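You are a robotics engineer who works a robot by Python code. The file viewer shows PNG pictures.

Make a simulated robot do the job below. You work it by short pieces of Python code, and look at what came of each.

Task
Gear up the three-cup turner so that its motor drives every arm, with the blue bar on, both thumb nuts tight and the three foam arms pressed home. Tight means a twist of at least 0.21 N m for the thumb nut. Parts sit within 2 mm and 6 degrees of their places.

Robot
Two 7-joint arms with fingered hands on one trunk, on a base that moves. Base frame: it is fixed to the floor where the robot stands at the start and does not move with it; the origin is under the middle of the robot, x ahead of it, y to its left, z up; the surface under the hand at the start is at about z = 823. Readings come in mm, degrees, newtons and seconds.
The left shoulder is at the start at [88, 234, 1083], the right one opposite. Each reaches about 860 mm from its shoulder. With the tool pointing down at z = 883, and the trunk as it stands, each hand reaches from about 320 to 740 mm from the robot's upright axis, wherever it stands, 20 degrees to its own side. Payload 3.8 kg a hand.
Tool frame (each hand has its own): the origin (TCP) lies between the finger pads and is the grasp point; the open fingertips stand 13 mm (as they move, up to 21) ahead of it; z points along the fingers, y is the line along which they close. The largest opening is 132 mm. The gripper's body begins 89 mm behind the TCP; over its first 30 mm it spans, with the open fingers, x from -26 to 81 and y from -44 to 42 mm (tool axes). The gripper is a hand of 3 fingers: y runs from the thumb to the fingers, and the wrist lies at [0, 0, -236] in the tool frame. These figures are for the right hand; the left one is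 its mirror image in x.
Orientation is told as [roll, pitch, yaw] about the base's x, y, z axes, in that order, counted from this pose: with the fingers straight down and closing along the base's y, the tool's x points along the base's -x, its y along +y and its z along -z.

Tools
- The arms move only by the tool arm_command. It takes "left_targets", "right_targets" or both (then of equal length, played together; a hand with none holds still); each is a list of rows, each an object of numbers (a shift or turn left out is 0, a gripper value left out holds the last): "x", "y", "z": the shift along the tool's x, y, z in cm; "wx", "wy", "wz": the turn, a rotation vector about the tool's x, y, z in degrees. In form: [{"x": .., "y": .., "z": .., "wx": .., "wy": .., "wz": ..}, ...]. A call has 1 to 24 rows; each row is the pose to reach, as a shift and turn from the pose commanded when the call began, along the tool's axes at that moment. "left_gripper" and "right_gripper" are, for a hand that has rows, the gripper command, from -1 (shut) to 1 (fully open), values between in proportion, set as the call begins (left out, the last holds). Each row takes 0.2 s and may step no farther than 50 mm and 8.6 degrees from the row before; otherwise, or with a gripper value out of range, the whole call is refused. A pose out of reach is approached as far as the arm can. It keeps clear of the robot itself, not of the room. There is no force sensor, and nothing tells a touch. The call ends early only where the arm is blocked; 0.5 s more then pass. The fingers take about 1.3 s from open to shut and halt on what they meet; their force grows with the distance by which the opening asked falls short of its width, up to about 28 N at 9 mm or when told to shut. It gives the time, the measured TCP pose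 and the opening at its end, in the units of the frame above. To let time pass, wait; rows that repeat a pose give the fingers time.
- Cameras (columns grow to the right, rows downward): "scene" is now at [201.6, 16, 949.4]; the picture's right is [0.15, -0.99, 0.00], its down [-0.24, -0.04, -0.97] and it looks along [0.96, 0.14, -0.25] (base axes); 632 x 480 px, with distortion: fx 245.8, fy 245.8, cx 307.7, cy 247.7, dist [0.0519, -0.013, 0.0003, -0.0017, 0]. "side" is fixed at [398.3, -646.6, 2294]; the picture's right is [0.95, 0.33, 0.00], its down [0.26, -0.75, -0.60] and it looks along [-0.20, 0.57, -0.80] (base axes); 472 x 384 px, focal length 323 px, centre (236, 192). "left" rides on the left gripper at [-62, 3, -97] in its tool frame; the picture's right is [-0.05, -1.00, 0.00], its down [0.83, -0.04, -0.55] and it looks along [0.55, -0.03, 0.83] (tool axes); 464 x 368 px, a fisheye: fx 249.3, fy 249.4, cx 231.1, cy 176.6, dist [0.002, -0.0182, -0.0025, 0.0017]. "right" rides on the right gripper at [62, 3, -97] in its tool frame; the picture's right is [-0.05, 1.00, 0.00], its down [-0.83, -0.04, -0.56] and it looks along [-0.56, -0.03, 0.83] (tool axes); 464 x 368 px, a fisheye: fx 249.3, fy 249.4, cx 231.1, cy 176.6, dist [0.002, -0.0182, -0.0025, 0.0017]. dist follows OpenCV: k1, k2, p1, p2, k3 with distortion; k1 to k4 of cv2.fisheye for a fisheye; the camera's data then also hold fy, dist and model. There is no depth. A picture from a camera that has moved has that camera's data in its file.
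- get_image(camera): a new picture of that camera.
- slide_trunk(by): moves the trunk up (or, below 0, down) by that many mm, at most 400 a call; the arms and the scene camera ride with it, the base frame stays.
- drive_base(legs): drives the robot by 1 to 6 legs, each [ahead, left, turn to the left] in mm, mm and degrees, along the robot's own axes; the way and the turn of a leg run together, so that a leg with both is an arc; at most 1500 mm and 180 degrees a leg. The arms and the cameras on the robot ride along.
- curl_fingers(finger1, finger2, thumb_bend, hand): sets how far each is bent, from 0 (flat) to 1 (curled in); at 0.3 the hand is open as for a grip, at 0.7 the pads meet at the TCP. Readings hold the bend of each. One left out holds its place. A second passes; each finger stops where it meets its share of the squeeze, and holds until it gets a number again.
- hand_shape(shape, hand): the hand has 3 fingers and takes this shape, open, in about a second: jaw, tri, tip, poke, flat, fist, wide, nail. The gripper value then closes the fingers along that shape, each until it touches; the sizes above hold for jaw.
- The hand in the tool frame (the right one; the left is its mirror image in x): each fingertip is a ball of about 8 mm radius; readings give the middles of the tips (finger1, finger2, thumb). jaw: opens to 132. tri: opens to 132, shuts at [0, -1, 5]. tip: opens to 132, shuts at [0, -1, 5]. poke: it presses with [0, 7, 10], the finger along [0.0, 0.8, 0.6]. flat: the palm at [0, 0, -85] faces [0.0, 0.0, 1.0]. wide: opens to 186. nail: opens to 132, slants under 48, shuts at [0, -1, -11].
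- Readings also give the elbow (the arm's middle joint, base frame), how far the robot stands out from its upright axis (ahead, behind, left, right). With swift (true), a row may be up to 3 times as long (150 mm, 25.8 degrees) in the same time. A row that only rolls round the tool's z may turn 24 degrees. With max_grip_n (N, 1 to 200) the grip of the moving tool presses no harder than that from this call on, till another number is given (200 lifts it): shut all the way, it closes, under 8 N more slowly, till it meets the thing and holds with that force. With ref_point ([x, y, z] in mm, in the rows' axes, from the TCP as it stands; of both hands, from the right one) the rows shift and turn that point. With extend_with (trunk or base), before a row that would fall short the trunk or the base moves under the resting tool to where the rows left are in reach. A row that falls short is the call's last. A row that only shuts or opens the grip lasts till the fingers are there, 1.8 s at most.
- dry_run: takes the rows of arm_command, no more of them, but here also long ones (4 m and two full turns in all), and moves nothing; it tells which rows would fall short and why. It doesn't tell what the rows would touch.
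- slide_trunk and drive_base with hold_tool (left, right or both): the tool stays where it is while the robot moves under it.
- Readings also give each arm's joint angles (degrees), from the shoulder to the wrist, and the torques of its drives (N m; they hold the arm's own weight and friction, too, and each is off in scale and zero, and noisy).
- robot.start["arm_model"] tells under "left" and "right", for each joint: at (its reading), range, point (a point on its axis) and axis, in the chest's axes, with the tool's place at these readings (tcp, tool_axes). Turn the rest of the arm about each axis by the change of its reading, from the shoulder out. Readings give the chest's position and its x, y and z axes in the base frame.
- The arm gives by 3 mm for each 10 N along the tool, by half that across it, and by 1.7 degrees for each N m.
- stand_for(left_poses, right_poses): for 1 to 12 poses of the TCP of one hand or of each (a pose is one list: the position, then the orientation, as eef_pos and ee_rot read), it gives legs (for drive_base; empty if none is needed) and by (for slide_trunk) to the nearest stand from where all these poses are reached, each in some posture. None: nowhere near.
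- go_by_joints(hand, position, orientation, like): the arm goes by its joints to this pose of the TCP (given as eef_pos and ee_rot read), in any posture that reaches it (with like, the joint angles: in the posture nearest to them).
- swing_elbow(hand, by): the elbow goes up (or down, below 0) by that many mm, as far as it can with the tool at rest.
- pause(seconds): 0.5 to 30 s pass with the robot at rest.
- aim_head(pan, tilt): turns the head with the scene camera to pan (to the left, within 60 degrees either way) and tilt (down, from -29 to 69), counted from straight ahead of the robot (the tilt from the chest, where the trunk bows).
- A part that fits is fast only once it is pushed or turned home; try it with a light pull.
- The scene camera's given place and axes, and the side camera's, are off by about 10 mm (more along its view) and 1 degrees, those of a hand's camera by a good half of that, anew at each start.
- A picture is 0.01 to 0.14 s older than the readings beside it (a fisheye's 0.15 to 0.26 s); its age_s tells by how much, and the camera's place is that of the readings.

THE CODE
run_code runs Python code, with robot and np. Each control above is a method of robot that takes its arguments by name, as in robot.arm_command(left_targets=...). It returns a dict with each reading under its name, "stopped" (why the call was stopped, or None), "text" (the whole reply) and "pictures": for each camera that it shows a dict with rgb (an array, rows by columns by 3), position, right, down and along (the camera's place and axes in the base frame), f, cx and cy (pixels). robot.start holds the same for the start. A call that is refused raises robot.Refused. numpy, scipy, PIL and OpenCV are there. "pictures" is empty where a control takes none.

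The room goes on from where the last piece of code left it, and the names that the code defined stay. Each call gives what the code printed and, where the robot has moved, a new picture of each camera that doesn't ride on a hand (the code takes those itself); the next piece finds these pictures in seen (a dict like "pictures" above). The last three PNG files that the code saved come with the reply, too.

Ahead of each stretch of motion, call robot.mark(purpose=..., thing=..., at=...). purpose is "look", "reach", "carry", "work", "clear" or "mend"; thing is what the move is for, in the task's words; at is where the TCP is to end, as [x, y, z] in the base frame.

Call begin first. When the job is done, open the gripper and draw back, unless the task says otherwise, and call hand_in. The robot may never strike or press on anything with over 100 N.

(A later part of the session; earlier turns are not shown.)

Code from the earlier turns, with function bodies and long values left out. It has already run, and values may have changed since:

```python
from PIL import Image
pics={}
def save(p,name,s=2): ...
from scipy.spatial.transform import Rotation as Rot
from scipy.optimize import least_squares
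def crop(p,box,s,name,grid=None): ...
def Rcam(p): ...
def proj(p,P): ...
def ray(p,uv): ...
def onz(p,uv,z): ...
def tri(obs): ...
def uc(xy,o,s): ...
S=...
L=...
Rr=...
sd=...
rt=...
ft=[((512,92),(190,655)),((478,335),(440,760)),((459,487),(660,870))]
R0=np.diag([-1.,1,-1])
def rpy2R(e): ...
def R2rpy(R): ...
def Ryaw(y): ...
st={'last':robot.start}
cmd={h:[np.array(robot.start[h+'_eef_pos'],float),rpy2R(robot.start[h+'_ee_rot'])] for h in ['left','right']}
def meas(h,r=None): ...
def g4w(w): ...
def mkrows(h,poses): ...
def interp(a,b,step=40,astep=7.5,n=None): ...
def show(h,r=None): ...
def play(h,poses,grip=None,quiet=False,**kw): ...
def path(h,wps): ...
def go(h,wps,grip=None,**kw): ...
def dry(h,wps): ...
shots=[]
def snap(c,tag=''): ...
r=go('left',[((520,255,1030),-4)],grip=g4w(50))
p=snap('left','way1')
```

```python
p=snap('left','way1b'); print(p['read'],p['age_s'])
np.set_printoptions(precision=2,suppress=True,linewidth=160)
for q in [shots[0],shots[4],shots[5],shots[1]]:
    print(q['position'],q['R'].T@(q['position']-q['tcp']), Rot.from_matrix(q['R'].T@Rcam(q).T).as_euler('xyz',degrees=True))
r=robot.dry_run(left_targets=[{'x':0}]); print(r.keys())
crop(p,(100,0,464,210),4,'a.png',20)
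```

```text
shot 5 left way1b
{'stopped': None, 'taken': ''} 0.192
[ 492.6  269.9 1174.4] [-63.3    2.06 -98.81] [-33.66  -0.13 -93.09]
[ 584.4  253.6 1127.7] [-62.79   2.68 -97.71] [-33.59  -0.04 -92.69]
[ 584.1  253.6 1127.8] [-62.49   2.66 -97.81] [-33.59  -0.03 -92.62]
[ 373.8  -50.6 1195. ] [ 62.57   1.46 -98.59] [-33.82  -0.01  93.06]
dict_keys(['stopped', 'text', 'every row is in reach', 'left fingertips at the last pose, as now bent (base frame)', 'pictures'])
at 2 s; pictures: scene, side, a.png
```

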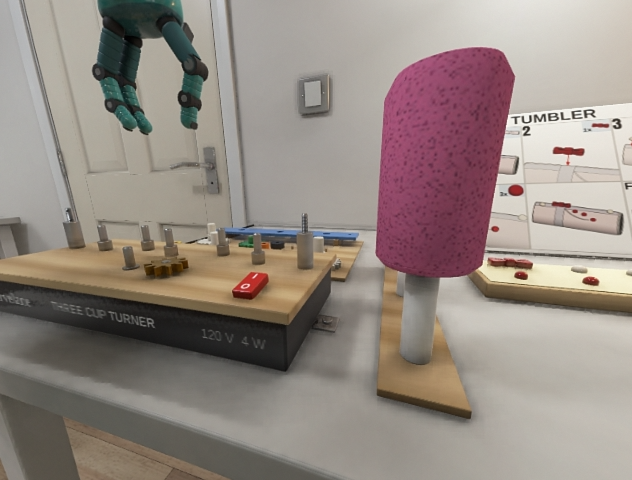

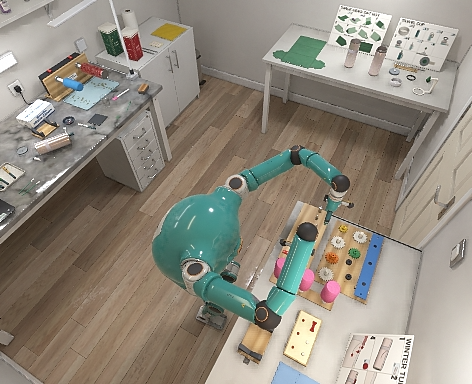

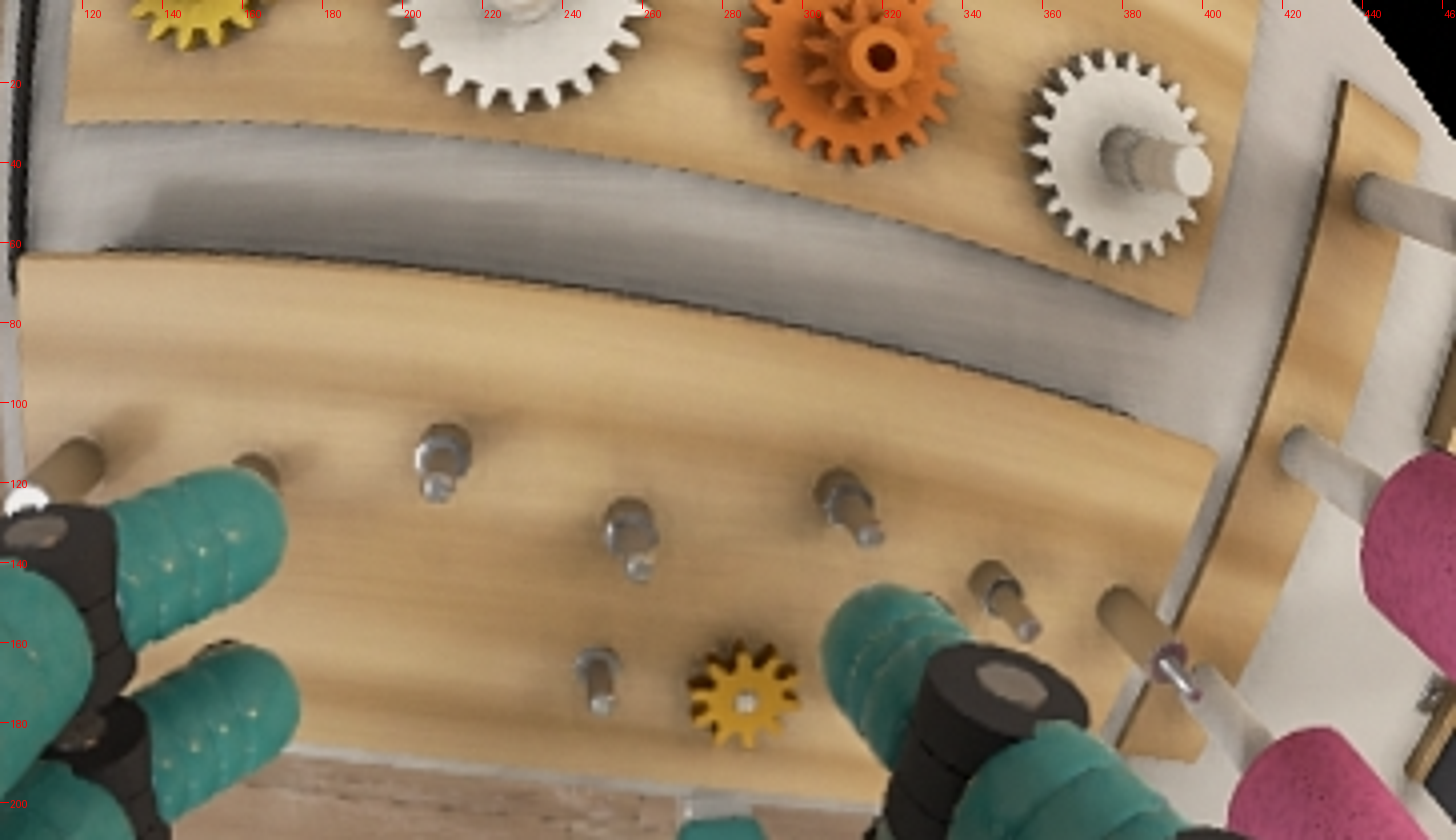

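```python
r=go('left',[((600,200,985),-9)])
print(r['left_fingertips'],r['left_bend'])
p=snap('left','way2'); p=snap('left','way2b')
for q in shots[-2:]:
    print(q['position'],q['R'].T@(q['position']-q['tcp']), Rot.from_matrix(q['R'].T@Rcam(q).T).as_euler('xyz',degrees=True))
crop(p,(60,0,464,300),3.6,'a.png',20)
```

```text
t=2.7 left pos [601.5 199.9 984.7] rot [0.2, 0.1, -8.8] w 49.5 meas-cmd [ 1.5 -0.1 -0.3] stopped None
[[-11.6, 33.2, 4.7], [11.4, 33.3, 6.3], [-0.1, -33.2, 3.9]] [0.55, 0.55, 0.55]
shot 6 left way2
shot 7 left way2b
[ 663.2  193.5 1081.8] [-61.78   3.45 -97.2 ] [-33.74   0.13 -93.03]
[ 663.2  193.5 1081.8] [-61.78   3.45 -97.2 ] [-33.74   0.13 -93.03]
at 3 s; pictures: scene, side, a.png
```

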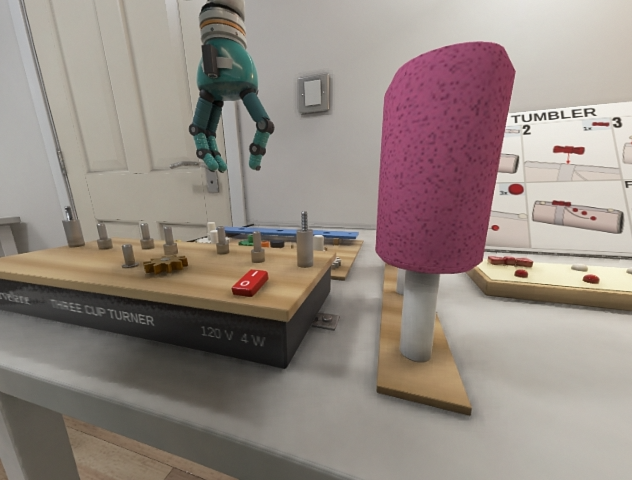

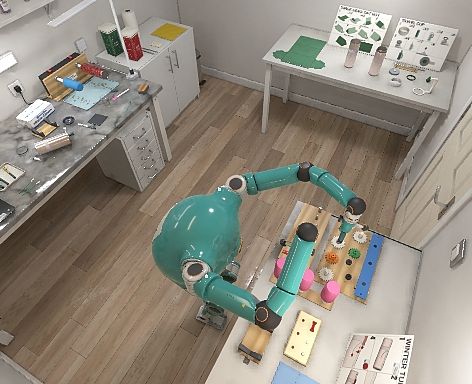

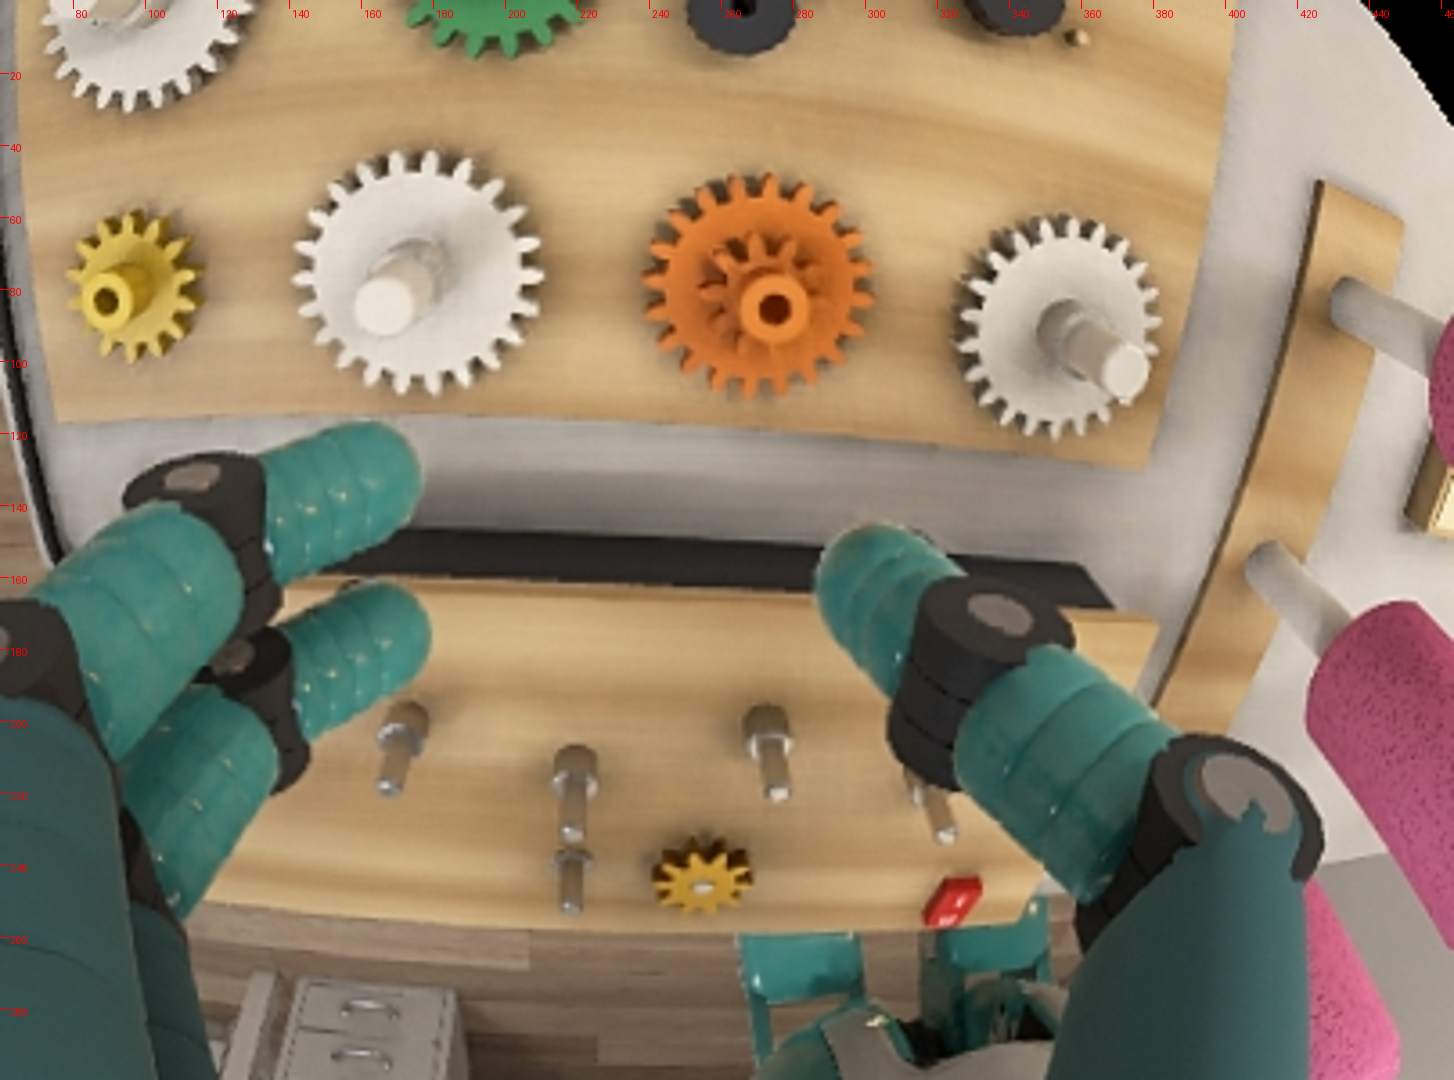

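```python
OBS={}
def addobs(i,d,o,s):
    for k,v in d.items(): OBS[(i,k)]=uc(v,o,s)
addobs(0,{**L,'pFR':(1182,116)},(100,0),4)
addobs(5,{'B':(437,488),'C':(640,568),'D':(870,534),'E':(1029,630),'F':(602,704),'M':(745,702),'PR':(1192,693),'c2':(1217,453),'pFR':(1190,317),'pFL':(66,124),'or':(882,57),'w3':(1192,172),'rk':(1347,82)},(100,0),4)
addobs(7,{'B':(389,786),'C':(572,831),'D':(778,793),'E':(946,835),'F':(572,907),'M':(703,887),'c2':(1161,623),'pFR':(1146,468),'pFL':(57,422),'or':(774,309),'w3':(1126,369),'rk':(1323,181)},(60,0),3.6)
CAL={'left':np.zeros(6),'right':np.zeros(6),'scene':np.zeros(6),'side':np.zeros(6)}
def cor(p,c=None):
    c=CAL[p['cam']] if c is None else c
    q={k:v for k,v in p.items()}
    Rc=Rcam(p).T  # cam->base
    q['position']=p['position']+Rc@c[:3]
    R2=Rc@Rot.from_rotvec(np.radians(c[3:6])).as_matrix()
    q['right'],q['down'],q['along']=R2.T
    return q
names=sorted({k for (i,k) in OBS if sum(1 for (j,kk) in OBS if kk==k)>=2})
X0=np.array([tri([(shots[i],OBS[(i,kk)]) for (i,kk) in OBS if kk==k])[0] for k in names])
def res(x):
    c=np.r_[0,0,0,x[:3]]; X=x[3:].reshape(-1,3); out=[]
    for (i,k),uv in OBS.items():
        if k in names: out+=list(proj(cor(shots[i],c),X[names.index(k)])[0]-uv)
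    return np.array(out)
x0=np.r_[0,0,0,X0.ravel()]; print('rms0',np.sqrt(np.mean(res(x0)**2)))
s=least_squares(res,x0); print('rms',np.sqrt(np.mean(s.fun**2)),s.x[:3])
J=s.jac; print(np.sqrt(np.diag(np.linalg.inv(J.T@J)))[:3]*0.3)
for k,X,Y in zip(names,s.x[3:].reshape(-1,3),X0): print(k,X,Y)
print(s.fun.reshape(-1,2).T)
```

```text
rms0 0.6533947786592956
rms 0.4629437321493593 [-3.75  4.59  0.4 ]
[0.37 0.75 0.09]
B [482.64 257.21 908.3 ] [498.16 276.28 900.67]
C [462.57 207.54 912.73] [475.92 226.72 900.52]
D [474.62 148.7  916.09] [486.03 167.05 901.59]
E [449.05  93.78 920.17] [457.94 112.74 900.13]
F [415.78 212.7  906.68] [428.42 234.22 890.29]
M [408.76 167.46 898.37] [420.47 189.36 878.76]
PR [445.59  48.16 948.25] [451.46  66.52 927.12]
c2 [498.27  12.01 887.92] [506.87  32.26 866.97]
or [594.28 142.46 863.55] [608.33 158.9  854.58]
pFL [574.98 370.9  822.93] [599.92 394.8  824.08]
pFR [532.15   0.55 844.15] [543.23  22.47 825.02]
rk [644.77 -77.56 828.82] [653.46 -61.37 809.39]
w3 [583.1   43.33 878.88] [592.5   59.26 863.53]
[[-1.17 -0.09  0.06  0.27  0.05 -0.09 -0.34  0.43 -0.03  0.83  0.3   0.41  0.17  0.87  0.97 -0.05  0.38  0.26 -0.24 -0.47 -0.44 -0.64  0.36 -0.23 -0.48 -0.44
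  -0.88 -0.69 -0.71 -0.21  0.27  0.44  0.37  0.54]
 [-0.44  0.19  0.19  0.57  0.01  0.49  0.39  0.92  0.51  0.19 -0.22 -0.02 -0.76 -0.49 -0.42 -0.01 -1.25 -0.75 -0.18 -0.32 -0.17 -0.13  0.04  0.08 -0.12  0.24
   0.11  0.1   0.37  0.28  0.12  0.24  0.15  0.11]]
at 3 s; pictures: none, as the robot has not moved
```

```python
r=go('left',[((603,155,905),-9)],grip=g4w(36))
print(r['left_fingertips'],r['left_bend'])
p=snap('left','above orange'); p=snap('left','above orange b')
for q in shots[-2:]:
    print(q['position'],q['R'].T@(q['position']-q['tcp']), Rot.from_matrix(q['R'].T@Rcam(q).T).as_euler('xyz',degrees=True))
save(p,'a.png',3)
```

```text
t=3.8 left pos [602.4 154.6 904.2] rot [0.2, 0.0, -8.8] w 32.7 meas-cmd [-0.6 -0.4 -0.8] stopped None
[[-12.3, 23.2, 4.9], [11.5, 22.5, 5.1], [-0.1, -22.9, 4.1]] [0.61, 0.61, 0.6]
shot 8 left above orange
shot 9 left above orange b
[ 665.7  148.6 1001.4] [-63.47   4.09 -97.19] [-33.65   0.2  -92.98]
[ 665.7  148.6 1001.4] [-63.47   4.09 -97.19] [-33.65   0.2  -92.98]
at 4 s; pictures: scene, side, a.png
```

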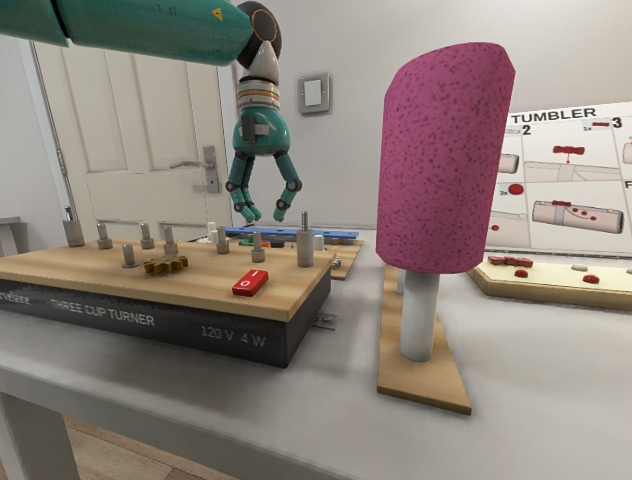

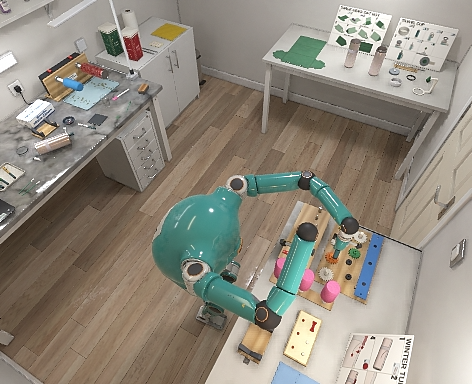

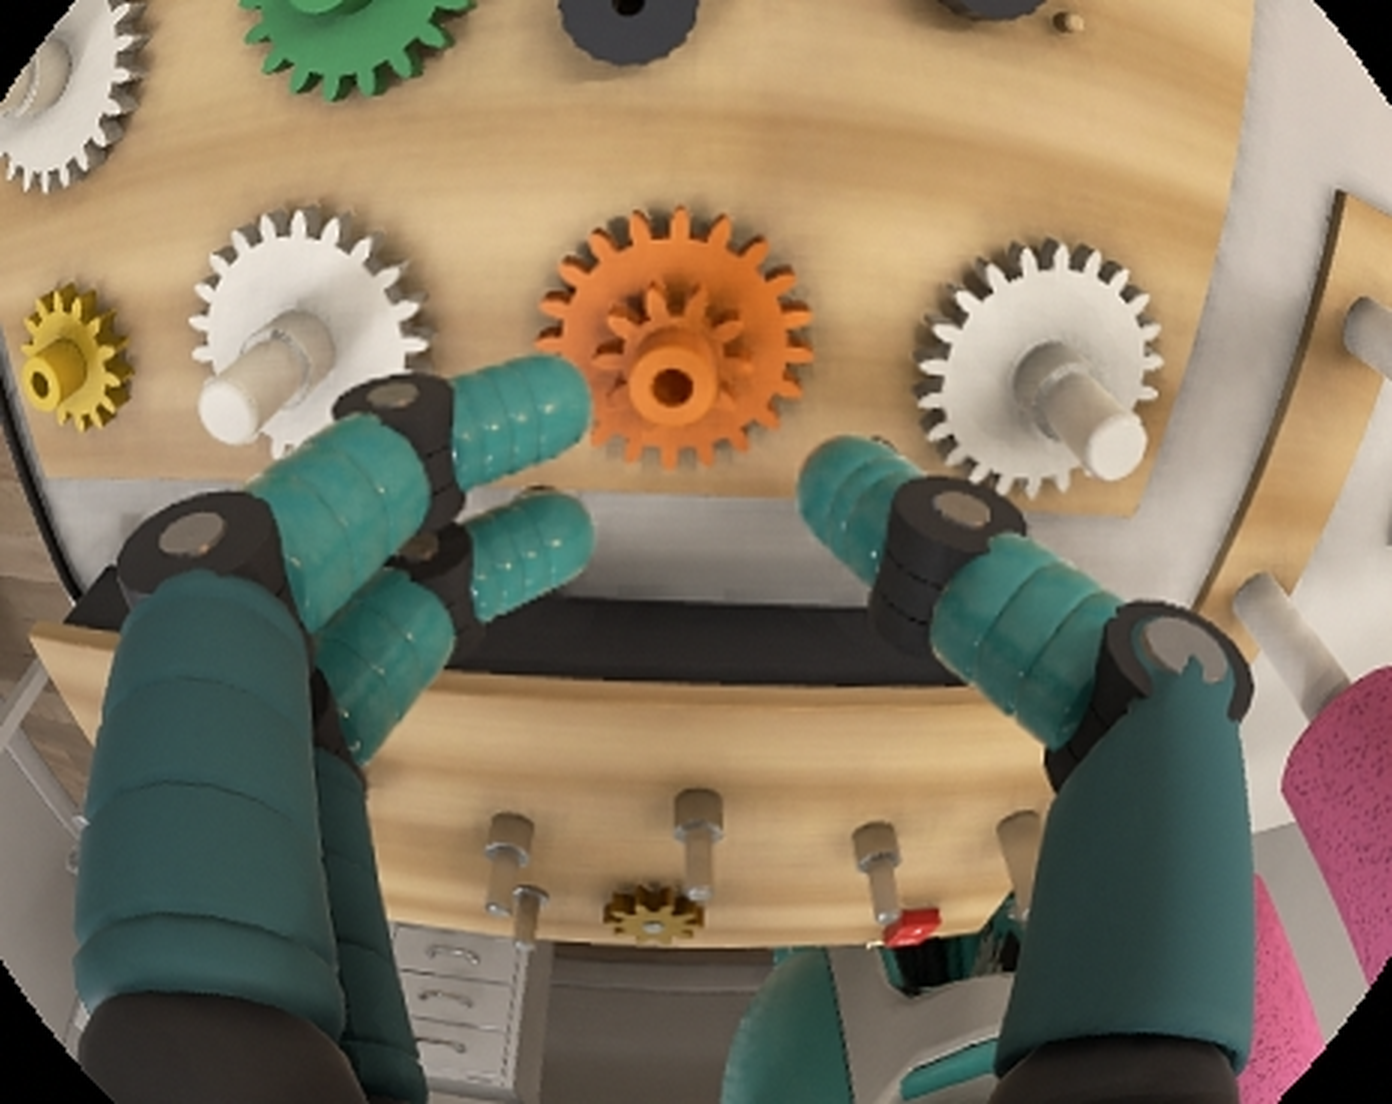

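```python
src=r'''
import numpy as np, cv2
from scipy.optimize import least_squares
from scipy.spatial.transform import Rotation as Rot
from scipy.special import expit
def sd_gear(x,y,N,rr,rt,w0,w1,ph):
    r=np.hypot(x,y); t=np.arctan2(y,x)-np.radians(ph); P=2*np.pi/N
    t=(t+P/2)%P-P/2; a=r*np.cos(t); b=np.abs(r*np.sin(t))
    u=np.clip((a-rr)/(rt-rr),0,1.3); hw=w0-(w0-w1)*u**2.2
    sl=(w0-w1)*2.2*u**1.2/(rt-rr)
    return np.minimum(r-rr,np.maximum(a-rt,(b-hw)/np.sqrt(1+sl*sl)))
def layers(o,d,prims,pix):
    """o,d: rays in object frame. prims bottom to top. returns list of (weight,basis list)"""
    out=[]; 
    dx=d[:,0]/d[:,2]; dy=d[:,1]/d[:,2]; nn=np.hypot(dx,dy)+1e-9
    def at(z): return o[0]+dx*(z-o[2]), o[1]+dy*(z-o[2])
    cz=np.abs(d[:,2])
    for pr in prims:
        k=pr[0]; z0,z1=pr[1],pr[2]
        sg=pix*np.abs((z1-o[2])/d[:,2])
        x1,y1=at(z1)
        if k=='gear':
            s1=sd_gear(x1,y1,*pr[3:]); s=s1.copy()
            for z in np.linspace(z0,z1,7)[:-1]: s=np.minimum(s,sd_gear(*at(z),*pr[3:]))
            bs=None
        else:
            r=pr[3]; s1=np.hypot(x1,y1)-r; x0,y0=at(z0)
            ex,ey=x1-x0,y1-y0; t=np.clip(-(x0*ex+y0*ey)/(ex*ex+ey*ey+1e-9),0,1)
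            s=np.hypot(x0+t*ex,y0+t*ey)-r
            bs=np.clip((x1*dy-y1*dx)/nn/r,-1,1)
        top=expit(-s1/sg); al=expit(-s/sg)
        out=[(w*(1-al),b) for w,b in out]
        if z1>z0+1e-6: out.append((np.maximum(al-top,0),bs if bs is not None else 'xy'))
        out.append((top,'xy'))
    return out
'''
open('fitlib.py','w').write(src); exec(src)
def fingermask(p,dil=2):
    im=p['rgb'].astype(int); R_,G_,B_=im[...,0],im[...,1],im[...,2]
    teal=((G_-R_>12)&(B_-R_>8)&(G_-B_<30)).astype(np.uint8)
    teal=cv2.morphologyEx(teal,cv2.MORPH_CLOSE,np.ones((5,5),np.uint8))
    return cv2.dilate(teal,np.ones((2*dil+1,2*dil+1),np.uint8))>0
def objR(t): return Rot.from_rotvec(np.radians([t[0],t[1],0])).as_matrix()
class Fit:
    def __init__(s,p,model,par,margin=3.5,excl=None,Rbase=np.eye(3),fm=True,keep=None):
        s.p=p; s.model=model; s.Rb=Rbase
        pr=model(par); P=np.array([par['x'],par['y'],par['z']]); pts=[]
        Ro=Rbase@objR((par.get('tx',0),par.get('ty',0)))
        a=np.linspace(0,2*np.pi,40)
        m=np.zeros(p['rgb'].shape[:2],np.uint8)
        for q in pr:
            r=q[5] if q[0]=='gear' else q[3]
            pts=np.vstack([np.c_[r*np.cos(a),r*np.sin(a),0*a+z] for z in q[1:3]])
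            uv=proj(p,P+pts@Ro.T); cv2.fillConvexPoly(m,cv2.convexHull(np.round(uv).astype(np.int32)),1)
        k=int(2*margin+1); m=cv2.dilate(m,cv2.getStructuringElement(cv2.MORPH_ELLIPSE,(k,k)))>0
        if fm: m&=~fingermask(p)
        m&=p['rgb'].sum(2)>12
        if excl is not None:
            e=np.zeros(m.shape,np.uint8)
            for poly in excl: cv2.fillPoly(e,[np.round(poly).astype(np.int32)],1)
            m&=e==0
        if keep is not None: m&=keep
        s.v,s.u=np.nonzero(m); s.d=ray(p,np.c_[s.u,s.v]); s.I=p['rgb'][s.v,s.u].astype(float)
        s.uu=(s.u-s.u.mean())/(s.u.std()+1e-9); s.vv=(s.v-s.v.mean())/(s.v.std()+1e-9)
    def render(s,par):
        Ro=s.Rb@objR((par.get('tx',0),par.get('ty',0))); P=np.array([par['x'],par['y'],par['z']])
        ls=layers(Ro.T@(s.p['position']-P),s.d@Ro,s.model(par),par.get('blur',0.38)/s.p['f'])
        bg=1-sum(w for w,b in ls); cols=[bg,bg*s.uu,bg*s.vv,bg*s.uu*s.vv,bg*s.uu**2,bg*s.vv**2]
        for w,b in ls:
            cols+= [w,w*s.uu,w*s.vv] if isinstance(b,str) else [w,w*b,w*b*b,w*b**3]
        A=np.array(cols).T; c=np.linalg.solve(A.T@A+0.02*np.eye(A.shape[1]),A.T@(s.I-s.I.mean(0)))
        return A@c+s.I.mean(0)
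    def res(s,par): return (s.render(par)-s.I).ravel()
    def vis(s,par,sc=6):
        u0,u1,v0,v1=s.u.min(),s.u.max()+1,s.v.min(),s.v.max()+1
        a=s.p['rgb'].copy(); b=a.copy()//2; b[s.v,s.u]=np.clip(s.render(par),0,255)
        im=np.hstack([a[v0:v1,u0:u1],b[v0:v1,u0:u1]])
        return cv2.resize(im,None,fx=sc,fy=sc,interpolation=cv2.INTER_CUBIC)
def solve(fs,par,free,nfev=40,prior=None):
    fs=fs if isinstance(fs,list) else [fs]
    def f(x):
        q=dict(par); q.update(zip(free,x)); r=[F.res(q) for F in fs]
        if prior: r.append(np.array([(q[k]-v[0])/v[1]*30 for k,v in prior.items()]))
        return np.concatenate(r)
    x0=np.array([par[k] for k in free],float)
    def jac(x):
        return np.array([(f(x+e*0.03)-f(x-e*0.03))/0.06 for e in np.eye(len(x))]).T
    s=least_squares(f,x0,jac=jac,loss='soft_l1',f_scale=15,max_nfev=nfev,xtol=1e-6,ftol=1e-5)
    q=dict(par); q.update(zip(free,s.x)); q['rms']=float(np.sqrt(np.mean(s.fun**2))); return q
def sheet(ims,name,W=1500):
    rows=[];cur=[];w=0
    for im in ims:
        if w+im.shape[1]>W and cur: rows.append(cur);cur=[];w=0
        cur.append(im);w+=im.shape[1]+4
    rows.append(cur); H=sum(max(i.shape[0] for i in r)+4 for r in rows); W=max(sum(i.shape[1]+4 for i in r) for r in rows)
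    out=np.zeros((H,W,3),np.uint8); y=0
    for r in rows:
        x=0
        for i in r: out[y:y+i.shape[0],x:x+i.shape[1]]=i; x+=i.shape[1]+4
        y+=max(i.shape[0] for i in r)+4
    Image.fromarray(out).save(name)
def rect(p,c,z,half,s=6,yaw=0):
    # top view: up=+x, left=+y
    n=int(2*half*s); g=(np.arange(n)+0.5)/s-half
    U,V=np.meshgrid(g,g); P=np.c_[c[0]-V.ravel(),c[1]-U.ravel(),np.full(n*n,z)]
    uv=proj(p,P).astype(np.float32)
    return cv2.remap(p['rgb'],uv[:,0].reshape(n,n),uv[:,1].reshape(n,n),cv2.INTER_CUBIC)
def pp(q,keys=None): print({k:round(float(v),2) for k,v in q.items() if keys is None or k in keys})
addobs(9,{'or':(671,387),'w3':(1115,447),'w2':(227,410),'pFR':(1133,516),'pFL':(50,479),'rk':(1341,191),'C':(499,906),'D':(698,892),'E':(885,915),'F':(524,940),'M':(653,928),'cBL':(30,625)},(0,0),3)
addobs(7,{'w2':(384,306)},(60,0),3.6); addobs(5,{'cBL':(19,256)},(100,0),4)
addobs(1,{**Rr,'w3':(337,850),'pFR':(196,648),'pFL':(957,770),'cBL':(1043,755)},(240,0),5)
addobs(2,S,(0,180),4)
def BA(OBS,wt=None,posn=(0.3,0.1),extra=None,verbose=True):
    wt=wt or {}
    names=sorted({k for (i,k) in OBS if sum(1 for (j,kk) in OBS if kk==k)>=2}); ids=sorted({i for i,k in OBS})
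    X0=np.array([tri([(cor(shots[i]),OBS[(i,kk)]) for (i,kk) in OBS if kk==k])[0] for k in names])
    cams=['left','right','scene']; pr={'left':(3.5,0.4),'right':(3.5,0.4),'scene':(7,0.7)}
    by={i:[k for (j,k) in OBS if j==i and k in names] for i in ids}
    def un(x): return x[:18].reshape(3,6),x[18:18+6*len(ids)].reshape(-1,6),x[18+6*len(ids):].reshape(-1,3)
    def res(x):
        C,D,X=un(x); out=[]
        for n,i in enumerate(ids):
            if not by[i]: continue
            q=cor(shots[i],C[cams.index(shots[i]['cam'])]+D[n])
            e=proj(q,X[[names.index(k) for k in by[i]]])-np.array([OBS[(i,k)] for k in by[i]])
            out.append((e/np.array([wt.get((i,k),0.5) for k in by[i]])[:,None]).ravel())
        for n,c in enumerate(cams): out.append(C[n]/np.repeat(pr[c],3))
        out.append((D/np.repeat(posn,3)).ravel())
        if extra: out.append(extra(dict(zip(cams,C)),dict(zip(names,X))))
        return np.concatenate(out)
    x0=np.r_[np.concatenate([CAL[c] for c in cams]),np.zeros(6*len(ids)),X0.ravel()]
    s=least_squares(res,x0,loss='soft_l1',f_scale=2); C,D,X=un(s.x)
    sd=np.sqrt(np.diag(np.linalg.inv(s.jac.T@s.jac))); sC,sD,sX=un(sd)
    if verbose:
        print('rms',np.sqrt(np.mean(s.fun**2)))
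        for n,c in enumerate(cams): print(c,C[n],sC[n])
        for n,i in enumerate(ids): print(' shot',i,D[n])
        for k,x_,s_ in zip(names,X,sX): print(k,x_,s_)
    return dict(zip(cams,C)),dict(zip(ids,D)),dict(zip(names,X))
C_,D_,X_=BA(OBS)
```

```text
rms 0.6266984206033763
left [ 0.74 -2.3   4.39 -0.7   0.02  0.16] [2.61 2.99 2.97 0.22 0.24 0.17]
right [-0.41  1.61 -6.17 -0.45  0.24  0.07] [2.36 2.74 3.1  0.33 0.25 0.26]
scene [-0.58 -0.54 15.41  0.07 -0.96  0.6 ] [2.6  3.36 3.03 0.4  0.29 0.3 ]
 shot 0 [-0.1   0.07  0.05 -0.04 -0.08  0.02]
 shot 1 [-0.    0.01 -0.03 -0.02  0.01  0.  ]
 shot 2 [-0.   -0.    0.02  0.   -0.02  0.01]
 shot 5 [ 0.11 -0.16 -0.15  0.08  0.2  -0.2 ]
 shot 7 [-0.02  0.24  0.27 -0.13 -0.03  0.11]
 shot 9 [ 0.01 -0.15 -0.13  0.05 -0.04  0.04]
A [487.9  329.81 897.81] [3.25 2.8  3.23]
B [494.77 275.35 897.37] [3.11 2.68 3.12]
C [472.3  225.83 897.42] [3.   2.61 3.06]
D [482.08 166.16 898.04] [2.92 2.53 3.04]
E [454.58 112.52 897.77] [2.83 2.47 3.03]
F [424.7  233.39 887.52] [3.01 2.64 3.07]
M [417.27 188.73 877.47] [2.95 2.6  3.06]
PL [496.58 381.85 918.59] [3.37 2.9  3.33]
PR [446.31  60.5  918.87] [2.74 2.42 3.04]
c1 [354.69  55.29 866.17] [2.83 2.5  3.13]
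c2 [503.02  32.84 865.23] [2.82 2.45 3.13]
cBL [560.06 392.1  863.71] [3.46 2.99 3.36]
or [604.93 158.92 854.  ] [3.06 2.6  3.26]
pFL [595.38 392.37 821.03] [3.56 3.08 3.55]
pFR [538.31  21.81 821.83] [2.89 2.5  3.23]
rk [648.18 -52.05 815.41] [2.89 4.28 4.65]
w2 [620.48 252.81 869.08] [3.22 2.78 3.35]
w3 [590.28  63.87 867.61] [2.91 2.5  3.17]
at 4 s; pictures: none, as the robot has not moved
```

```python
from scipy.ndimage import map_coordinates
MOUNT={'left':(np.array([-62.3,3.0,-97.3]),Rot.from_euler('xyz',[-33.7,0.03,-93.0],degrees=True).as_matrix()),
       'right':(np.array([62.3,3.0,-97.3]),Rot.from_euler('xyz',[-33.7,-0.03,93.0],degrees=True).as_matrix())}
def toolpose(p):
    t,Rm=MOUNT[p['cam']]; R=Rcam(p).T@Rm.T; return p['position']-R@t,R
def toolcam(p,c=None):
    t,Rm=MOUNT[p['cam']]; q=dict(p); q['position']=t; q['right'],q['down'],q['along']=Rm.T
    return cor(q,c)
for i in [0,4,5,7,9,1]:
    t,R=toolpose(shots[i]); print(i,t,R2rpy(R),shots[i]['tcp'],R2rpy(shots[i]['R']))
def tipfit(p,uv0,r0,a0,a1):
    im=p['rgb'].astype(float); T=im[...,1]-im[...,0]
    uv0=np.array(uv0,float)
    for it in range(3):
        E=[]
        for a in np.radians(np.linspace(a0,a1,30)):
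            n=np.array([np.cos(a),np.sin(a)]); t=np.arange(-4,4.01,0.1); q=uv0+np.outer(r0+t,n)
            v=map_coordinates(T,[q[:,1],q[:,0]],order=1); mid=(v[:10].mean()+v[-10:].mean())/2
            j=np.nonzero((v[:-1]>mid)&(v[1:]<=mid))[0]
            if len(j): E.append(q[j[0]])
        E=np.array(E); d=ray(p,E)
        s=least_squares(lambda x:np.arccos(d@ray(p,x[:2])[0])*p['f']-x[2],np.r_[uv0,r0],loss='soft_l1',f_scale=0.3)
        uv0=s.x[:2]; r0=s.x[2]
    return uv0,r0,np.std(s.fun),E
TIP={}
ims=[]
for i,j,uv,r0,a0,a1 in [(9,0,(181,135),16,-100,70),(9,1,(184,178),13.5,-100,60),(9,2,(282,161),16,170,300),
                     (7,0,(161,132),16,-100,50),(7,1,(166,175),13.5,-100,50),(7,2,(302,161),16,160,290),
                     (0,0,(81,133),14,-150,20),(0,1,(91,172),12,-110,30),(0,2,(377,166),14,170,310),
                     (1,0,(367,144),14,160,320),(1,1,(357,179),12,150,270),(1,2,(100,174),14,-130,20)]:
    p=shots[i]; c,r,sd,E=tipfit(p,uv,r0,a0,a1); TIP[(i,j)]=(c,r)
    tc=toolcam(p); tp=p['tips'][j]
    print(i,j,c,round(r,2),round(sd,2),'pred',proj(tc,tp)[0],'r_mm',round(np.sin(r/p['f'])*np.linalg.norm(tp-tc['position']),2),tp)
    x0,y0=int(c[0])-24,int(c[1])-24; im=cv2.resize(p['rgb'][y0:y0+48,x0:x0+48],None,fx=6,fy=6,interpolation=cv2.INTER_CUBIC)
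    for e in E: cv2.circle(im,(int((e[0]-x0+.5)*6),int((e[1]-y0+.5)*6)),1,(255,0,0),-1)
    ims.append(im)
sheet(ims,'a.png',900)
```

```text
0 [ 430.35  266.74 1077.07] [-0.04 -0.03  0.09] [ 429.3  267.5 1075.6] [-0.2  0.   0. ]
4 [ 522.06  255.2  1030.4 ] [ 0.08 -0.   -4.11] [ 521.4  255.1 1030.1] [ 0.   0.1 -3.8]
5 [ 521.77  255.27 1030.5 ] [ 0.07 -0.01 -4.18] [ 521.4  255.1 1030.1] [ 0.   0.1 -3.8]
7 [600.97 200.24 984.64] [ 0.09  0.14 -8.77] [601.5 199.9 984.7] [ 0.2  0.1 -8.8]
9 [603.79 155.23 904.03] [ 0.04 -0.06 -8.82] [602.4 154.6 904.2] [ 0.2  0.  -8.8]
1 [ 436.12  -53.6  1097.72] [ 0.11 -0.02 -0.16] [ 436.2  -52.  1096.3] [ 0.1  0.1 -0.1]
9 0 [179.67 134.78] 16.71 0.23 pred [181.32 141.64] r_mm 7.74 [-12.3  23.2   4.9]
9 1 [182.69 178.86] 14.14 0.12 pred [185.18 183.78] r_mm 7.24 [11.5 22.5  5.1]
9 2 [284.86 165.16] 18.83 0.18 pred [277.57 169.46] r_mm 9.19 [ -0.1 -22.9   4.1]
7 0 [159.58 133.34] 15.77 0.17 pred [160.41 142.65] r_mm 7.45 [-11.6  33.2   4.7]
7 1 [164.83 176.62] 13.87 0.17 pred [165.15 181.31] r_mm 7.27 [11.4 33.3  6.3]
7 2 [303.6  163.84] 17.19 0.26 pred [297.84 170.69] r_mm 8.56 [ -0.1 -33.2   3.9]
0 0 [ 80.25 134.55] 14.98 0.22 pred [ 86.7  141.77] r_mm 8.11 [-11.3  74.2   5.6]
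0 1 [ 90.84 173.63] 13.5 0.13 pred [ 94.89 181.39] r_mm 7.81 [12.1 74.2  3.8]
0 2 [376.21 169.  ] 15.96 0.18 pred [369.28 174.8 ] r_mm 9.09 [ -0.1 -75.3   3.7]
1 0 [366.54 144.12] 14.84 0.29 pred [375.1 141.5] r_mm 8.0 [11.6 73.7  5.3]
1 1 [357.13 177.88] 13.09 0.2 pred [366.18 179.39] r_mm 7.64 [-12.   74.3   5.6]
1 2 [ 99.61 174.75] 13.6 0.17 pred [ 93.98 174.96] r_mm 7.74 [ -0.1 -74.7   3.8]
at 4 s; pictures: a.png
```

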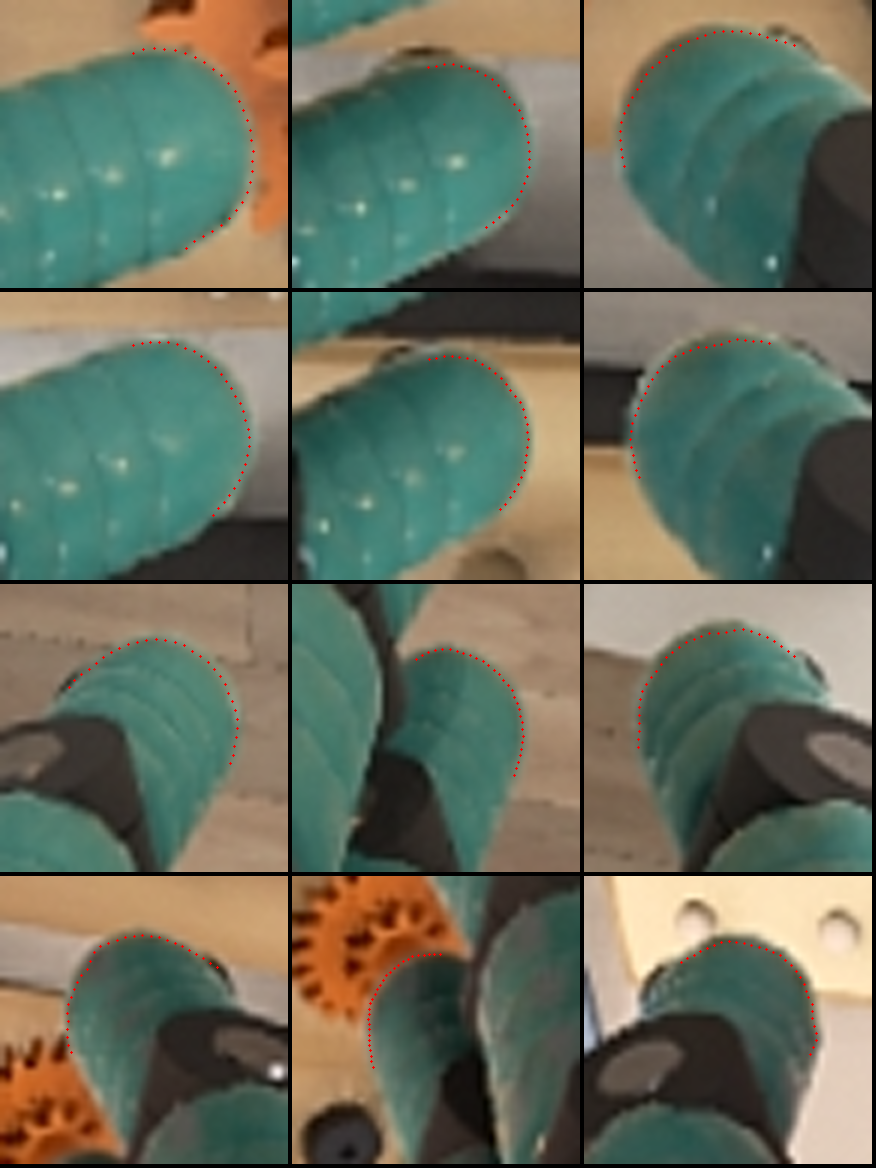

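```python
def tipnom(p,j):
    t=p['tips'].copy(); t[0,0]=np.sign(t[0,0])*11.8; t[1,0]=np.sign(t[1,0])*11.8; t[2,0]=0
    t[:2,1]=t[:2,1].mean(); t[:2,2]=5.2; t[2,2]=4.0; return t[j]
def extra(C,X):
    out=[]
    for (i,j),(c,r) in TIP.items():
        p=shots[i]; out+=list((proj(toolcam(p,C[p['cam']]),tipnom(p,j))[0]-c)/1.5)
    return np.array(out)
C_,D_,X_=BA(OBS,extra=extra)
print(extra(C_,X_).reshape(-1,2).T*1.5)
CAL.update(C_)
for c,i in [('left',0),('right',1)]: print(toolcam(shots[i])['position'])
def m_or(q): return [('gear',0,q['h1'],20,q['rr'],q['rt'],q['w0'],q['w1'],q['ph']),
                     ('gear',q['h1'],q['h2'],10,q['rr2'],q['rt2'],q['w0'],q['w1'],q['ph2']),
                     ('cyl',q['h2'],q['h3'],q['rh']),('cyl',q['h3'],q['h3'],q['rb'])]
o=X_['or']
ims=[rect(cor(shots[i]),o,z,42,5) for i in (7,9) for z in (830,840,o[2])]
sheet(ims,'a.png',1300)
```

```text
rms 0.6459593126541011
left [-1.2   1.22  6.64 -0.76  0.1  -0.  ] [0.55 0.48 0.68 0.2  0.2  0.13]
right [ 0.11 -0.64 -8.27 -0.32  0.38 -0.01] [0.81 0.81 0.93 0.25 0.18 0.18]
scene [-2.05  0.27 11.69  0.05 -1.12  0.65] [1.34 2.05 1.53 0.39 0.26 0.27]
 shot 0 [-0.11  0.06  0.02 -0.03 -0.08  0.02]
 shot 1 [ 0.03 -0.01 -0.03 -0.02  0.03 -0.  ]
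 shot 2 [-0.    0.    0.02  0.   -0.02  0.01]
 shot 5 [ 0.11 -0.14 -0.16  0.07  0.2  -0.19]
 shot 7 [ 0.01  0.24  0.28 -0.14 -0.02  0.11]
 shot 9 [ 0.03 -0.18 -0.12  0.06 -0.04  0.03]
A [483.2  331.55 898.23] [0.93 0.81 1.26]
B [490.28 277.18 897.65] [0.76 0.58 1.  ]
C [467.95 227.6  897.66] [0.72 0.55 0.89]
D [477.89 167.94 898.19] [0.7  0.53 0.85]
E [450.51 114.17 897.88] [0.73 0.61 0.89]
F [420.29 235.03 887.79] [0.8  0.66 0.97]
M [412.96 190.33 877.68] [0.8  0.68 0.97]
PL [491.71 383.51 919.06] [1.05 1.01 1.43]
PR [442.42  62.05 918.9 ] [0.73 0.71 0.96]
c1 [350.64  56.64 866.24] [0.99 0.9  1.25]
c2 [499.16  34.56 865.15] [0.83 0.76 1.09]
cBL [555.21 394.1  864.02] [1.01 1.18 1.42]
or [600.78 161.13 854.  ] [0.75 0.52 1.4 ]
pFL [590.47 394.52 821.31] [1.1  1.33 1.76]
pFR [534.44  23.61 821.63] [0.88 0.84 1.28]
rk [644.7  -50.13 814.94] [0.9  3.55 3.54]
w2 [616.07 255.09 869.19] [0.79 0.93 1.53]
w3 [586.37  65.85 867.41] [0.74 0.73 1.15]
[[ 1.9   1.33 -2.52 -0.99 -1.58 -0.13  0.48  0.23  0.49 -0.41  0.22 -0.16]
 [-0.57 -0.12 -1.71  0.39  1.19  0.78 -0.52  0.77  0.31 -0.96  1.35 -0.21]]
[-57.54   3.95 -92.45]
[  67.4     3.38 -103.83]
at 4 s; pictures: a.png
```

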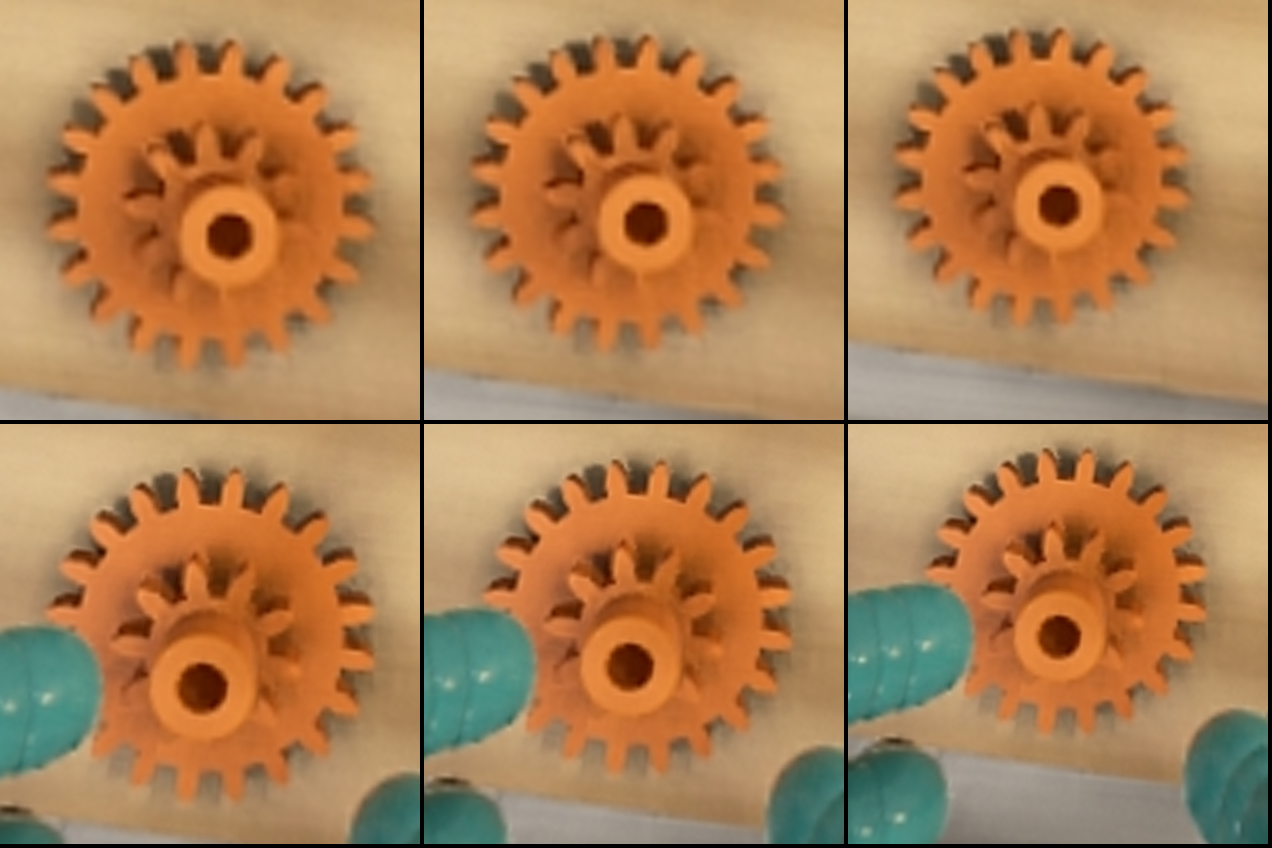

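```python
q=dict(x=600.8,y=161.1,z=822,h1=8,h2=18,h3=32,rr=26.2,rt=32.6,rr2=11.3,rt2=17.7,w0=2.1,w1=1.0,ph=9,ph2=4,rh=9,rb=4.2,blur=0.4)
Fs=[Fit(cor(shots[i]),m_or,q) for i in (7,9)]
q=solve(Fs,q,['x','y','z','ph','ph2']); pp(q)
q=solve(Fs,q,['x','y','z','ph','ph2','h1','h2','h3','rr','rt','rr2','rt2','w0','w1','rh','rb']); pp(q); q_or=q
ims=[F.vis(q,5) for F in Fs]
def m_w(q): return [('gear',0,q['h1'],22,q['rr'],q['rt'],q['w0'],q['w1'],q['ph']),
                     ('cyl',q['h1'],q['h2'],q['rc']),('cyl',q['h2'],q['h3'],q['rh'])]
def bestph(Fs,q,N,key='ph'):
    c=[(sum(np.mean(F.res({**q,key:a})**2) for F in Fs),a) for a in np.linspace(0,360/N,10)[:-1]]
    return {**q,key:min(c)[1]}
QW={}
for k,idx in [('w2',(7,9)),('w3',(5,7,9))]:
    q=dict(x=X_[k][0],y=X_[k][1],z=822,h1=8,h2=16,h3=46,rr=29.2,rt=35.6,w0=2.1,w1=1.0,ph=0,rc=9.5,rh=7.5,blur=0.4)
    Fs=[Fit(cor(shots[i]),m_w,q) for i in idx]; q=bestph(Fs,q,22)
    q=solve(Fs,q,['x','y','z','ph']); q=solve(Fs,q,['x','y','z','ph','h1','h2','h3','rr','rt','w0','w1','rc','rh']); pp(q); QW[k]=q
    ims+=[F.vis(q,4) for F in Fs]
sheet(ims,'a.png',1700)
```

```text
{'x': 601.11, 'y': 160.86, 'z': 824.27, 'h1': 8.0, 'h2': 18.0, 'h3': 32.0, 'rr': 26.2, 'rt': 32.6, 'rr2': 11.3, 'rt2': 17.7, 'w0': 2.1, 'w1': 1.0, 'ph': 9.18, 'ph2': 9.45, 'rh': 9.0, 'rb': 4.2, 'blur': 0.4, 'rms': 16.26}
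{'x': 601.24, 'y': 160.84, 'z': 828.14, 'h1': 4.58, 'h2': 14.88, 'h3': 27.95, 'rr': 26.44, 'rt': 32.29, 'rr2': 11.81, 'rt2': 17.62, 'w0': 2.43, 'w1': 0.94, 'ph': 9.15, 'ph2': 9.46, 'rh': 8.86, 'rb': 4.2, 'blur': 0.4, 'rms': 15.56}
{'x': 615.24, 'y': 256.18, 'z': 825.03, 'h1': 5.85, 'h2': 25.01, 'h3': 43.08, 'rr': 29.62, 'rt': 35.88, 'w0': 2.18, 'w1': 0.67, 'ph': -0.59, 'rc': 15.64, 'rh': 8.12, 'blur': 0.4, 'rms': 22.66}
{'x': 584.72, 'y': 64.78, 'z': 826.76, 'h1': 1.31, 'h2': 11.21, 'h3': 39.49, 'rr': 30.29, 'rt': 36.66, 'w0': 2.44, 'w1': 0.88, 'ph': -0.5, 'rc': 16.58, 'rh': 7.94, 'blur': 0.4, 'rms': 17.97}
at 4 s; pictures: a.png
```

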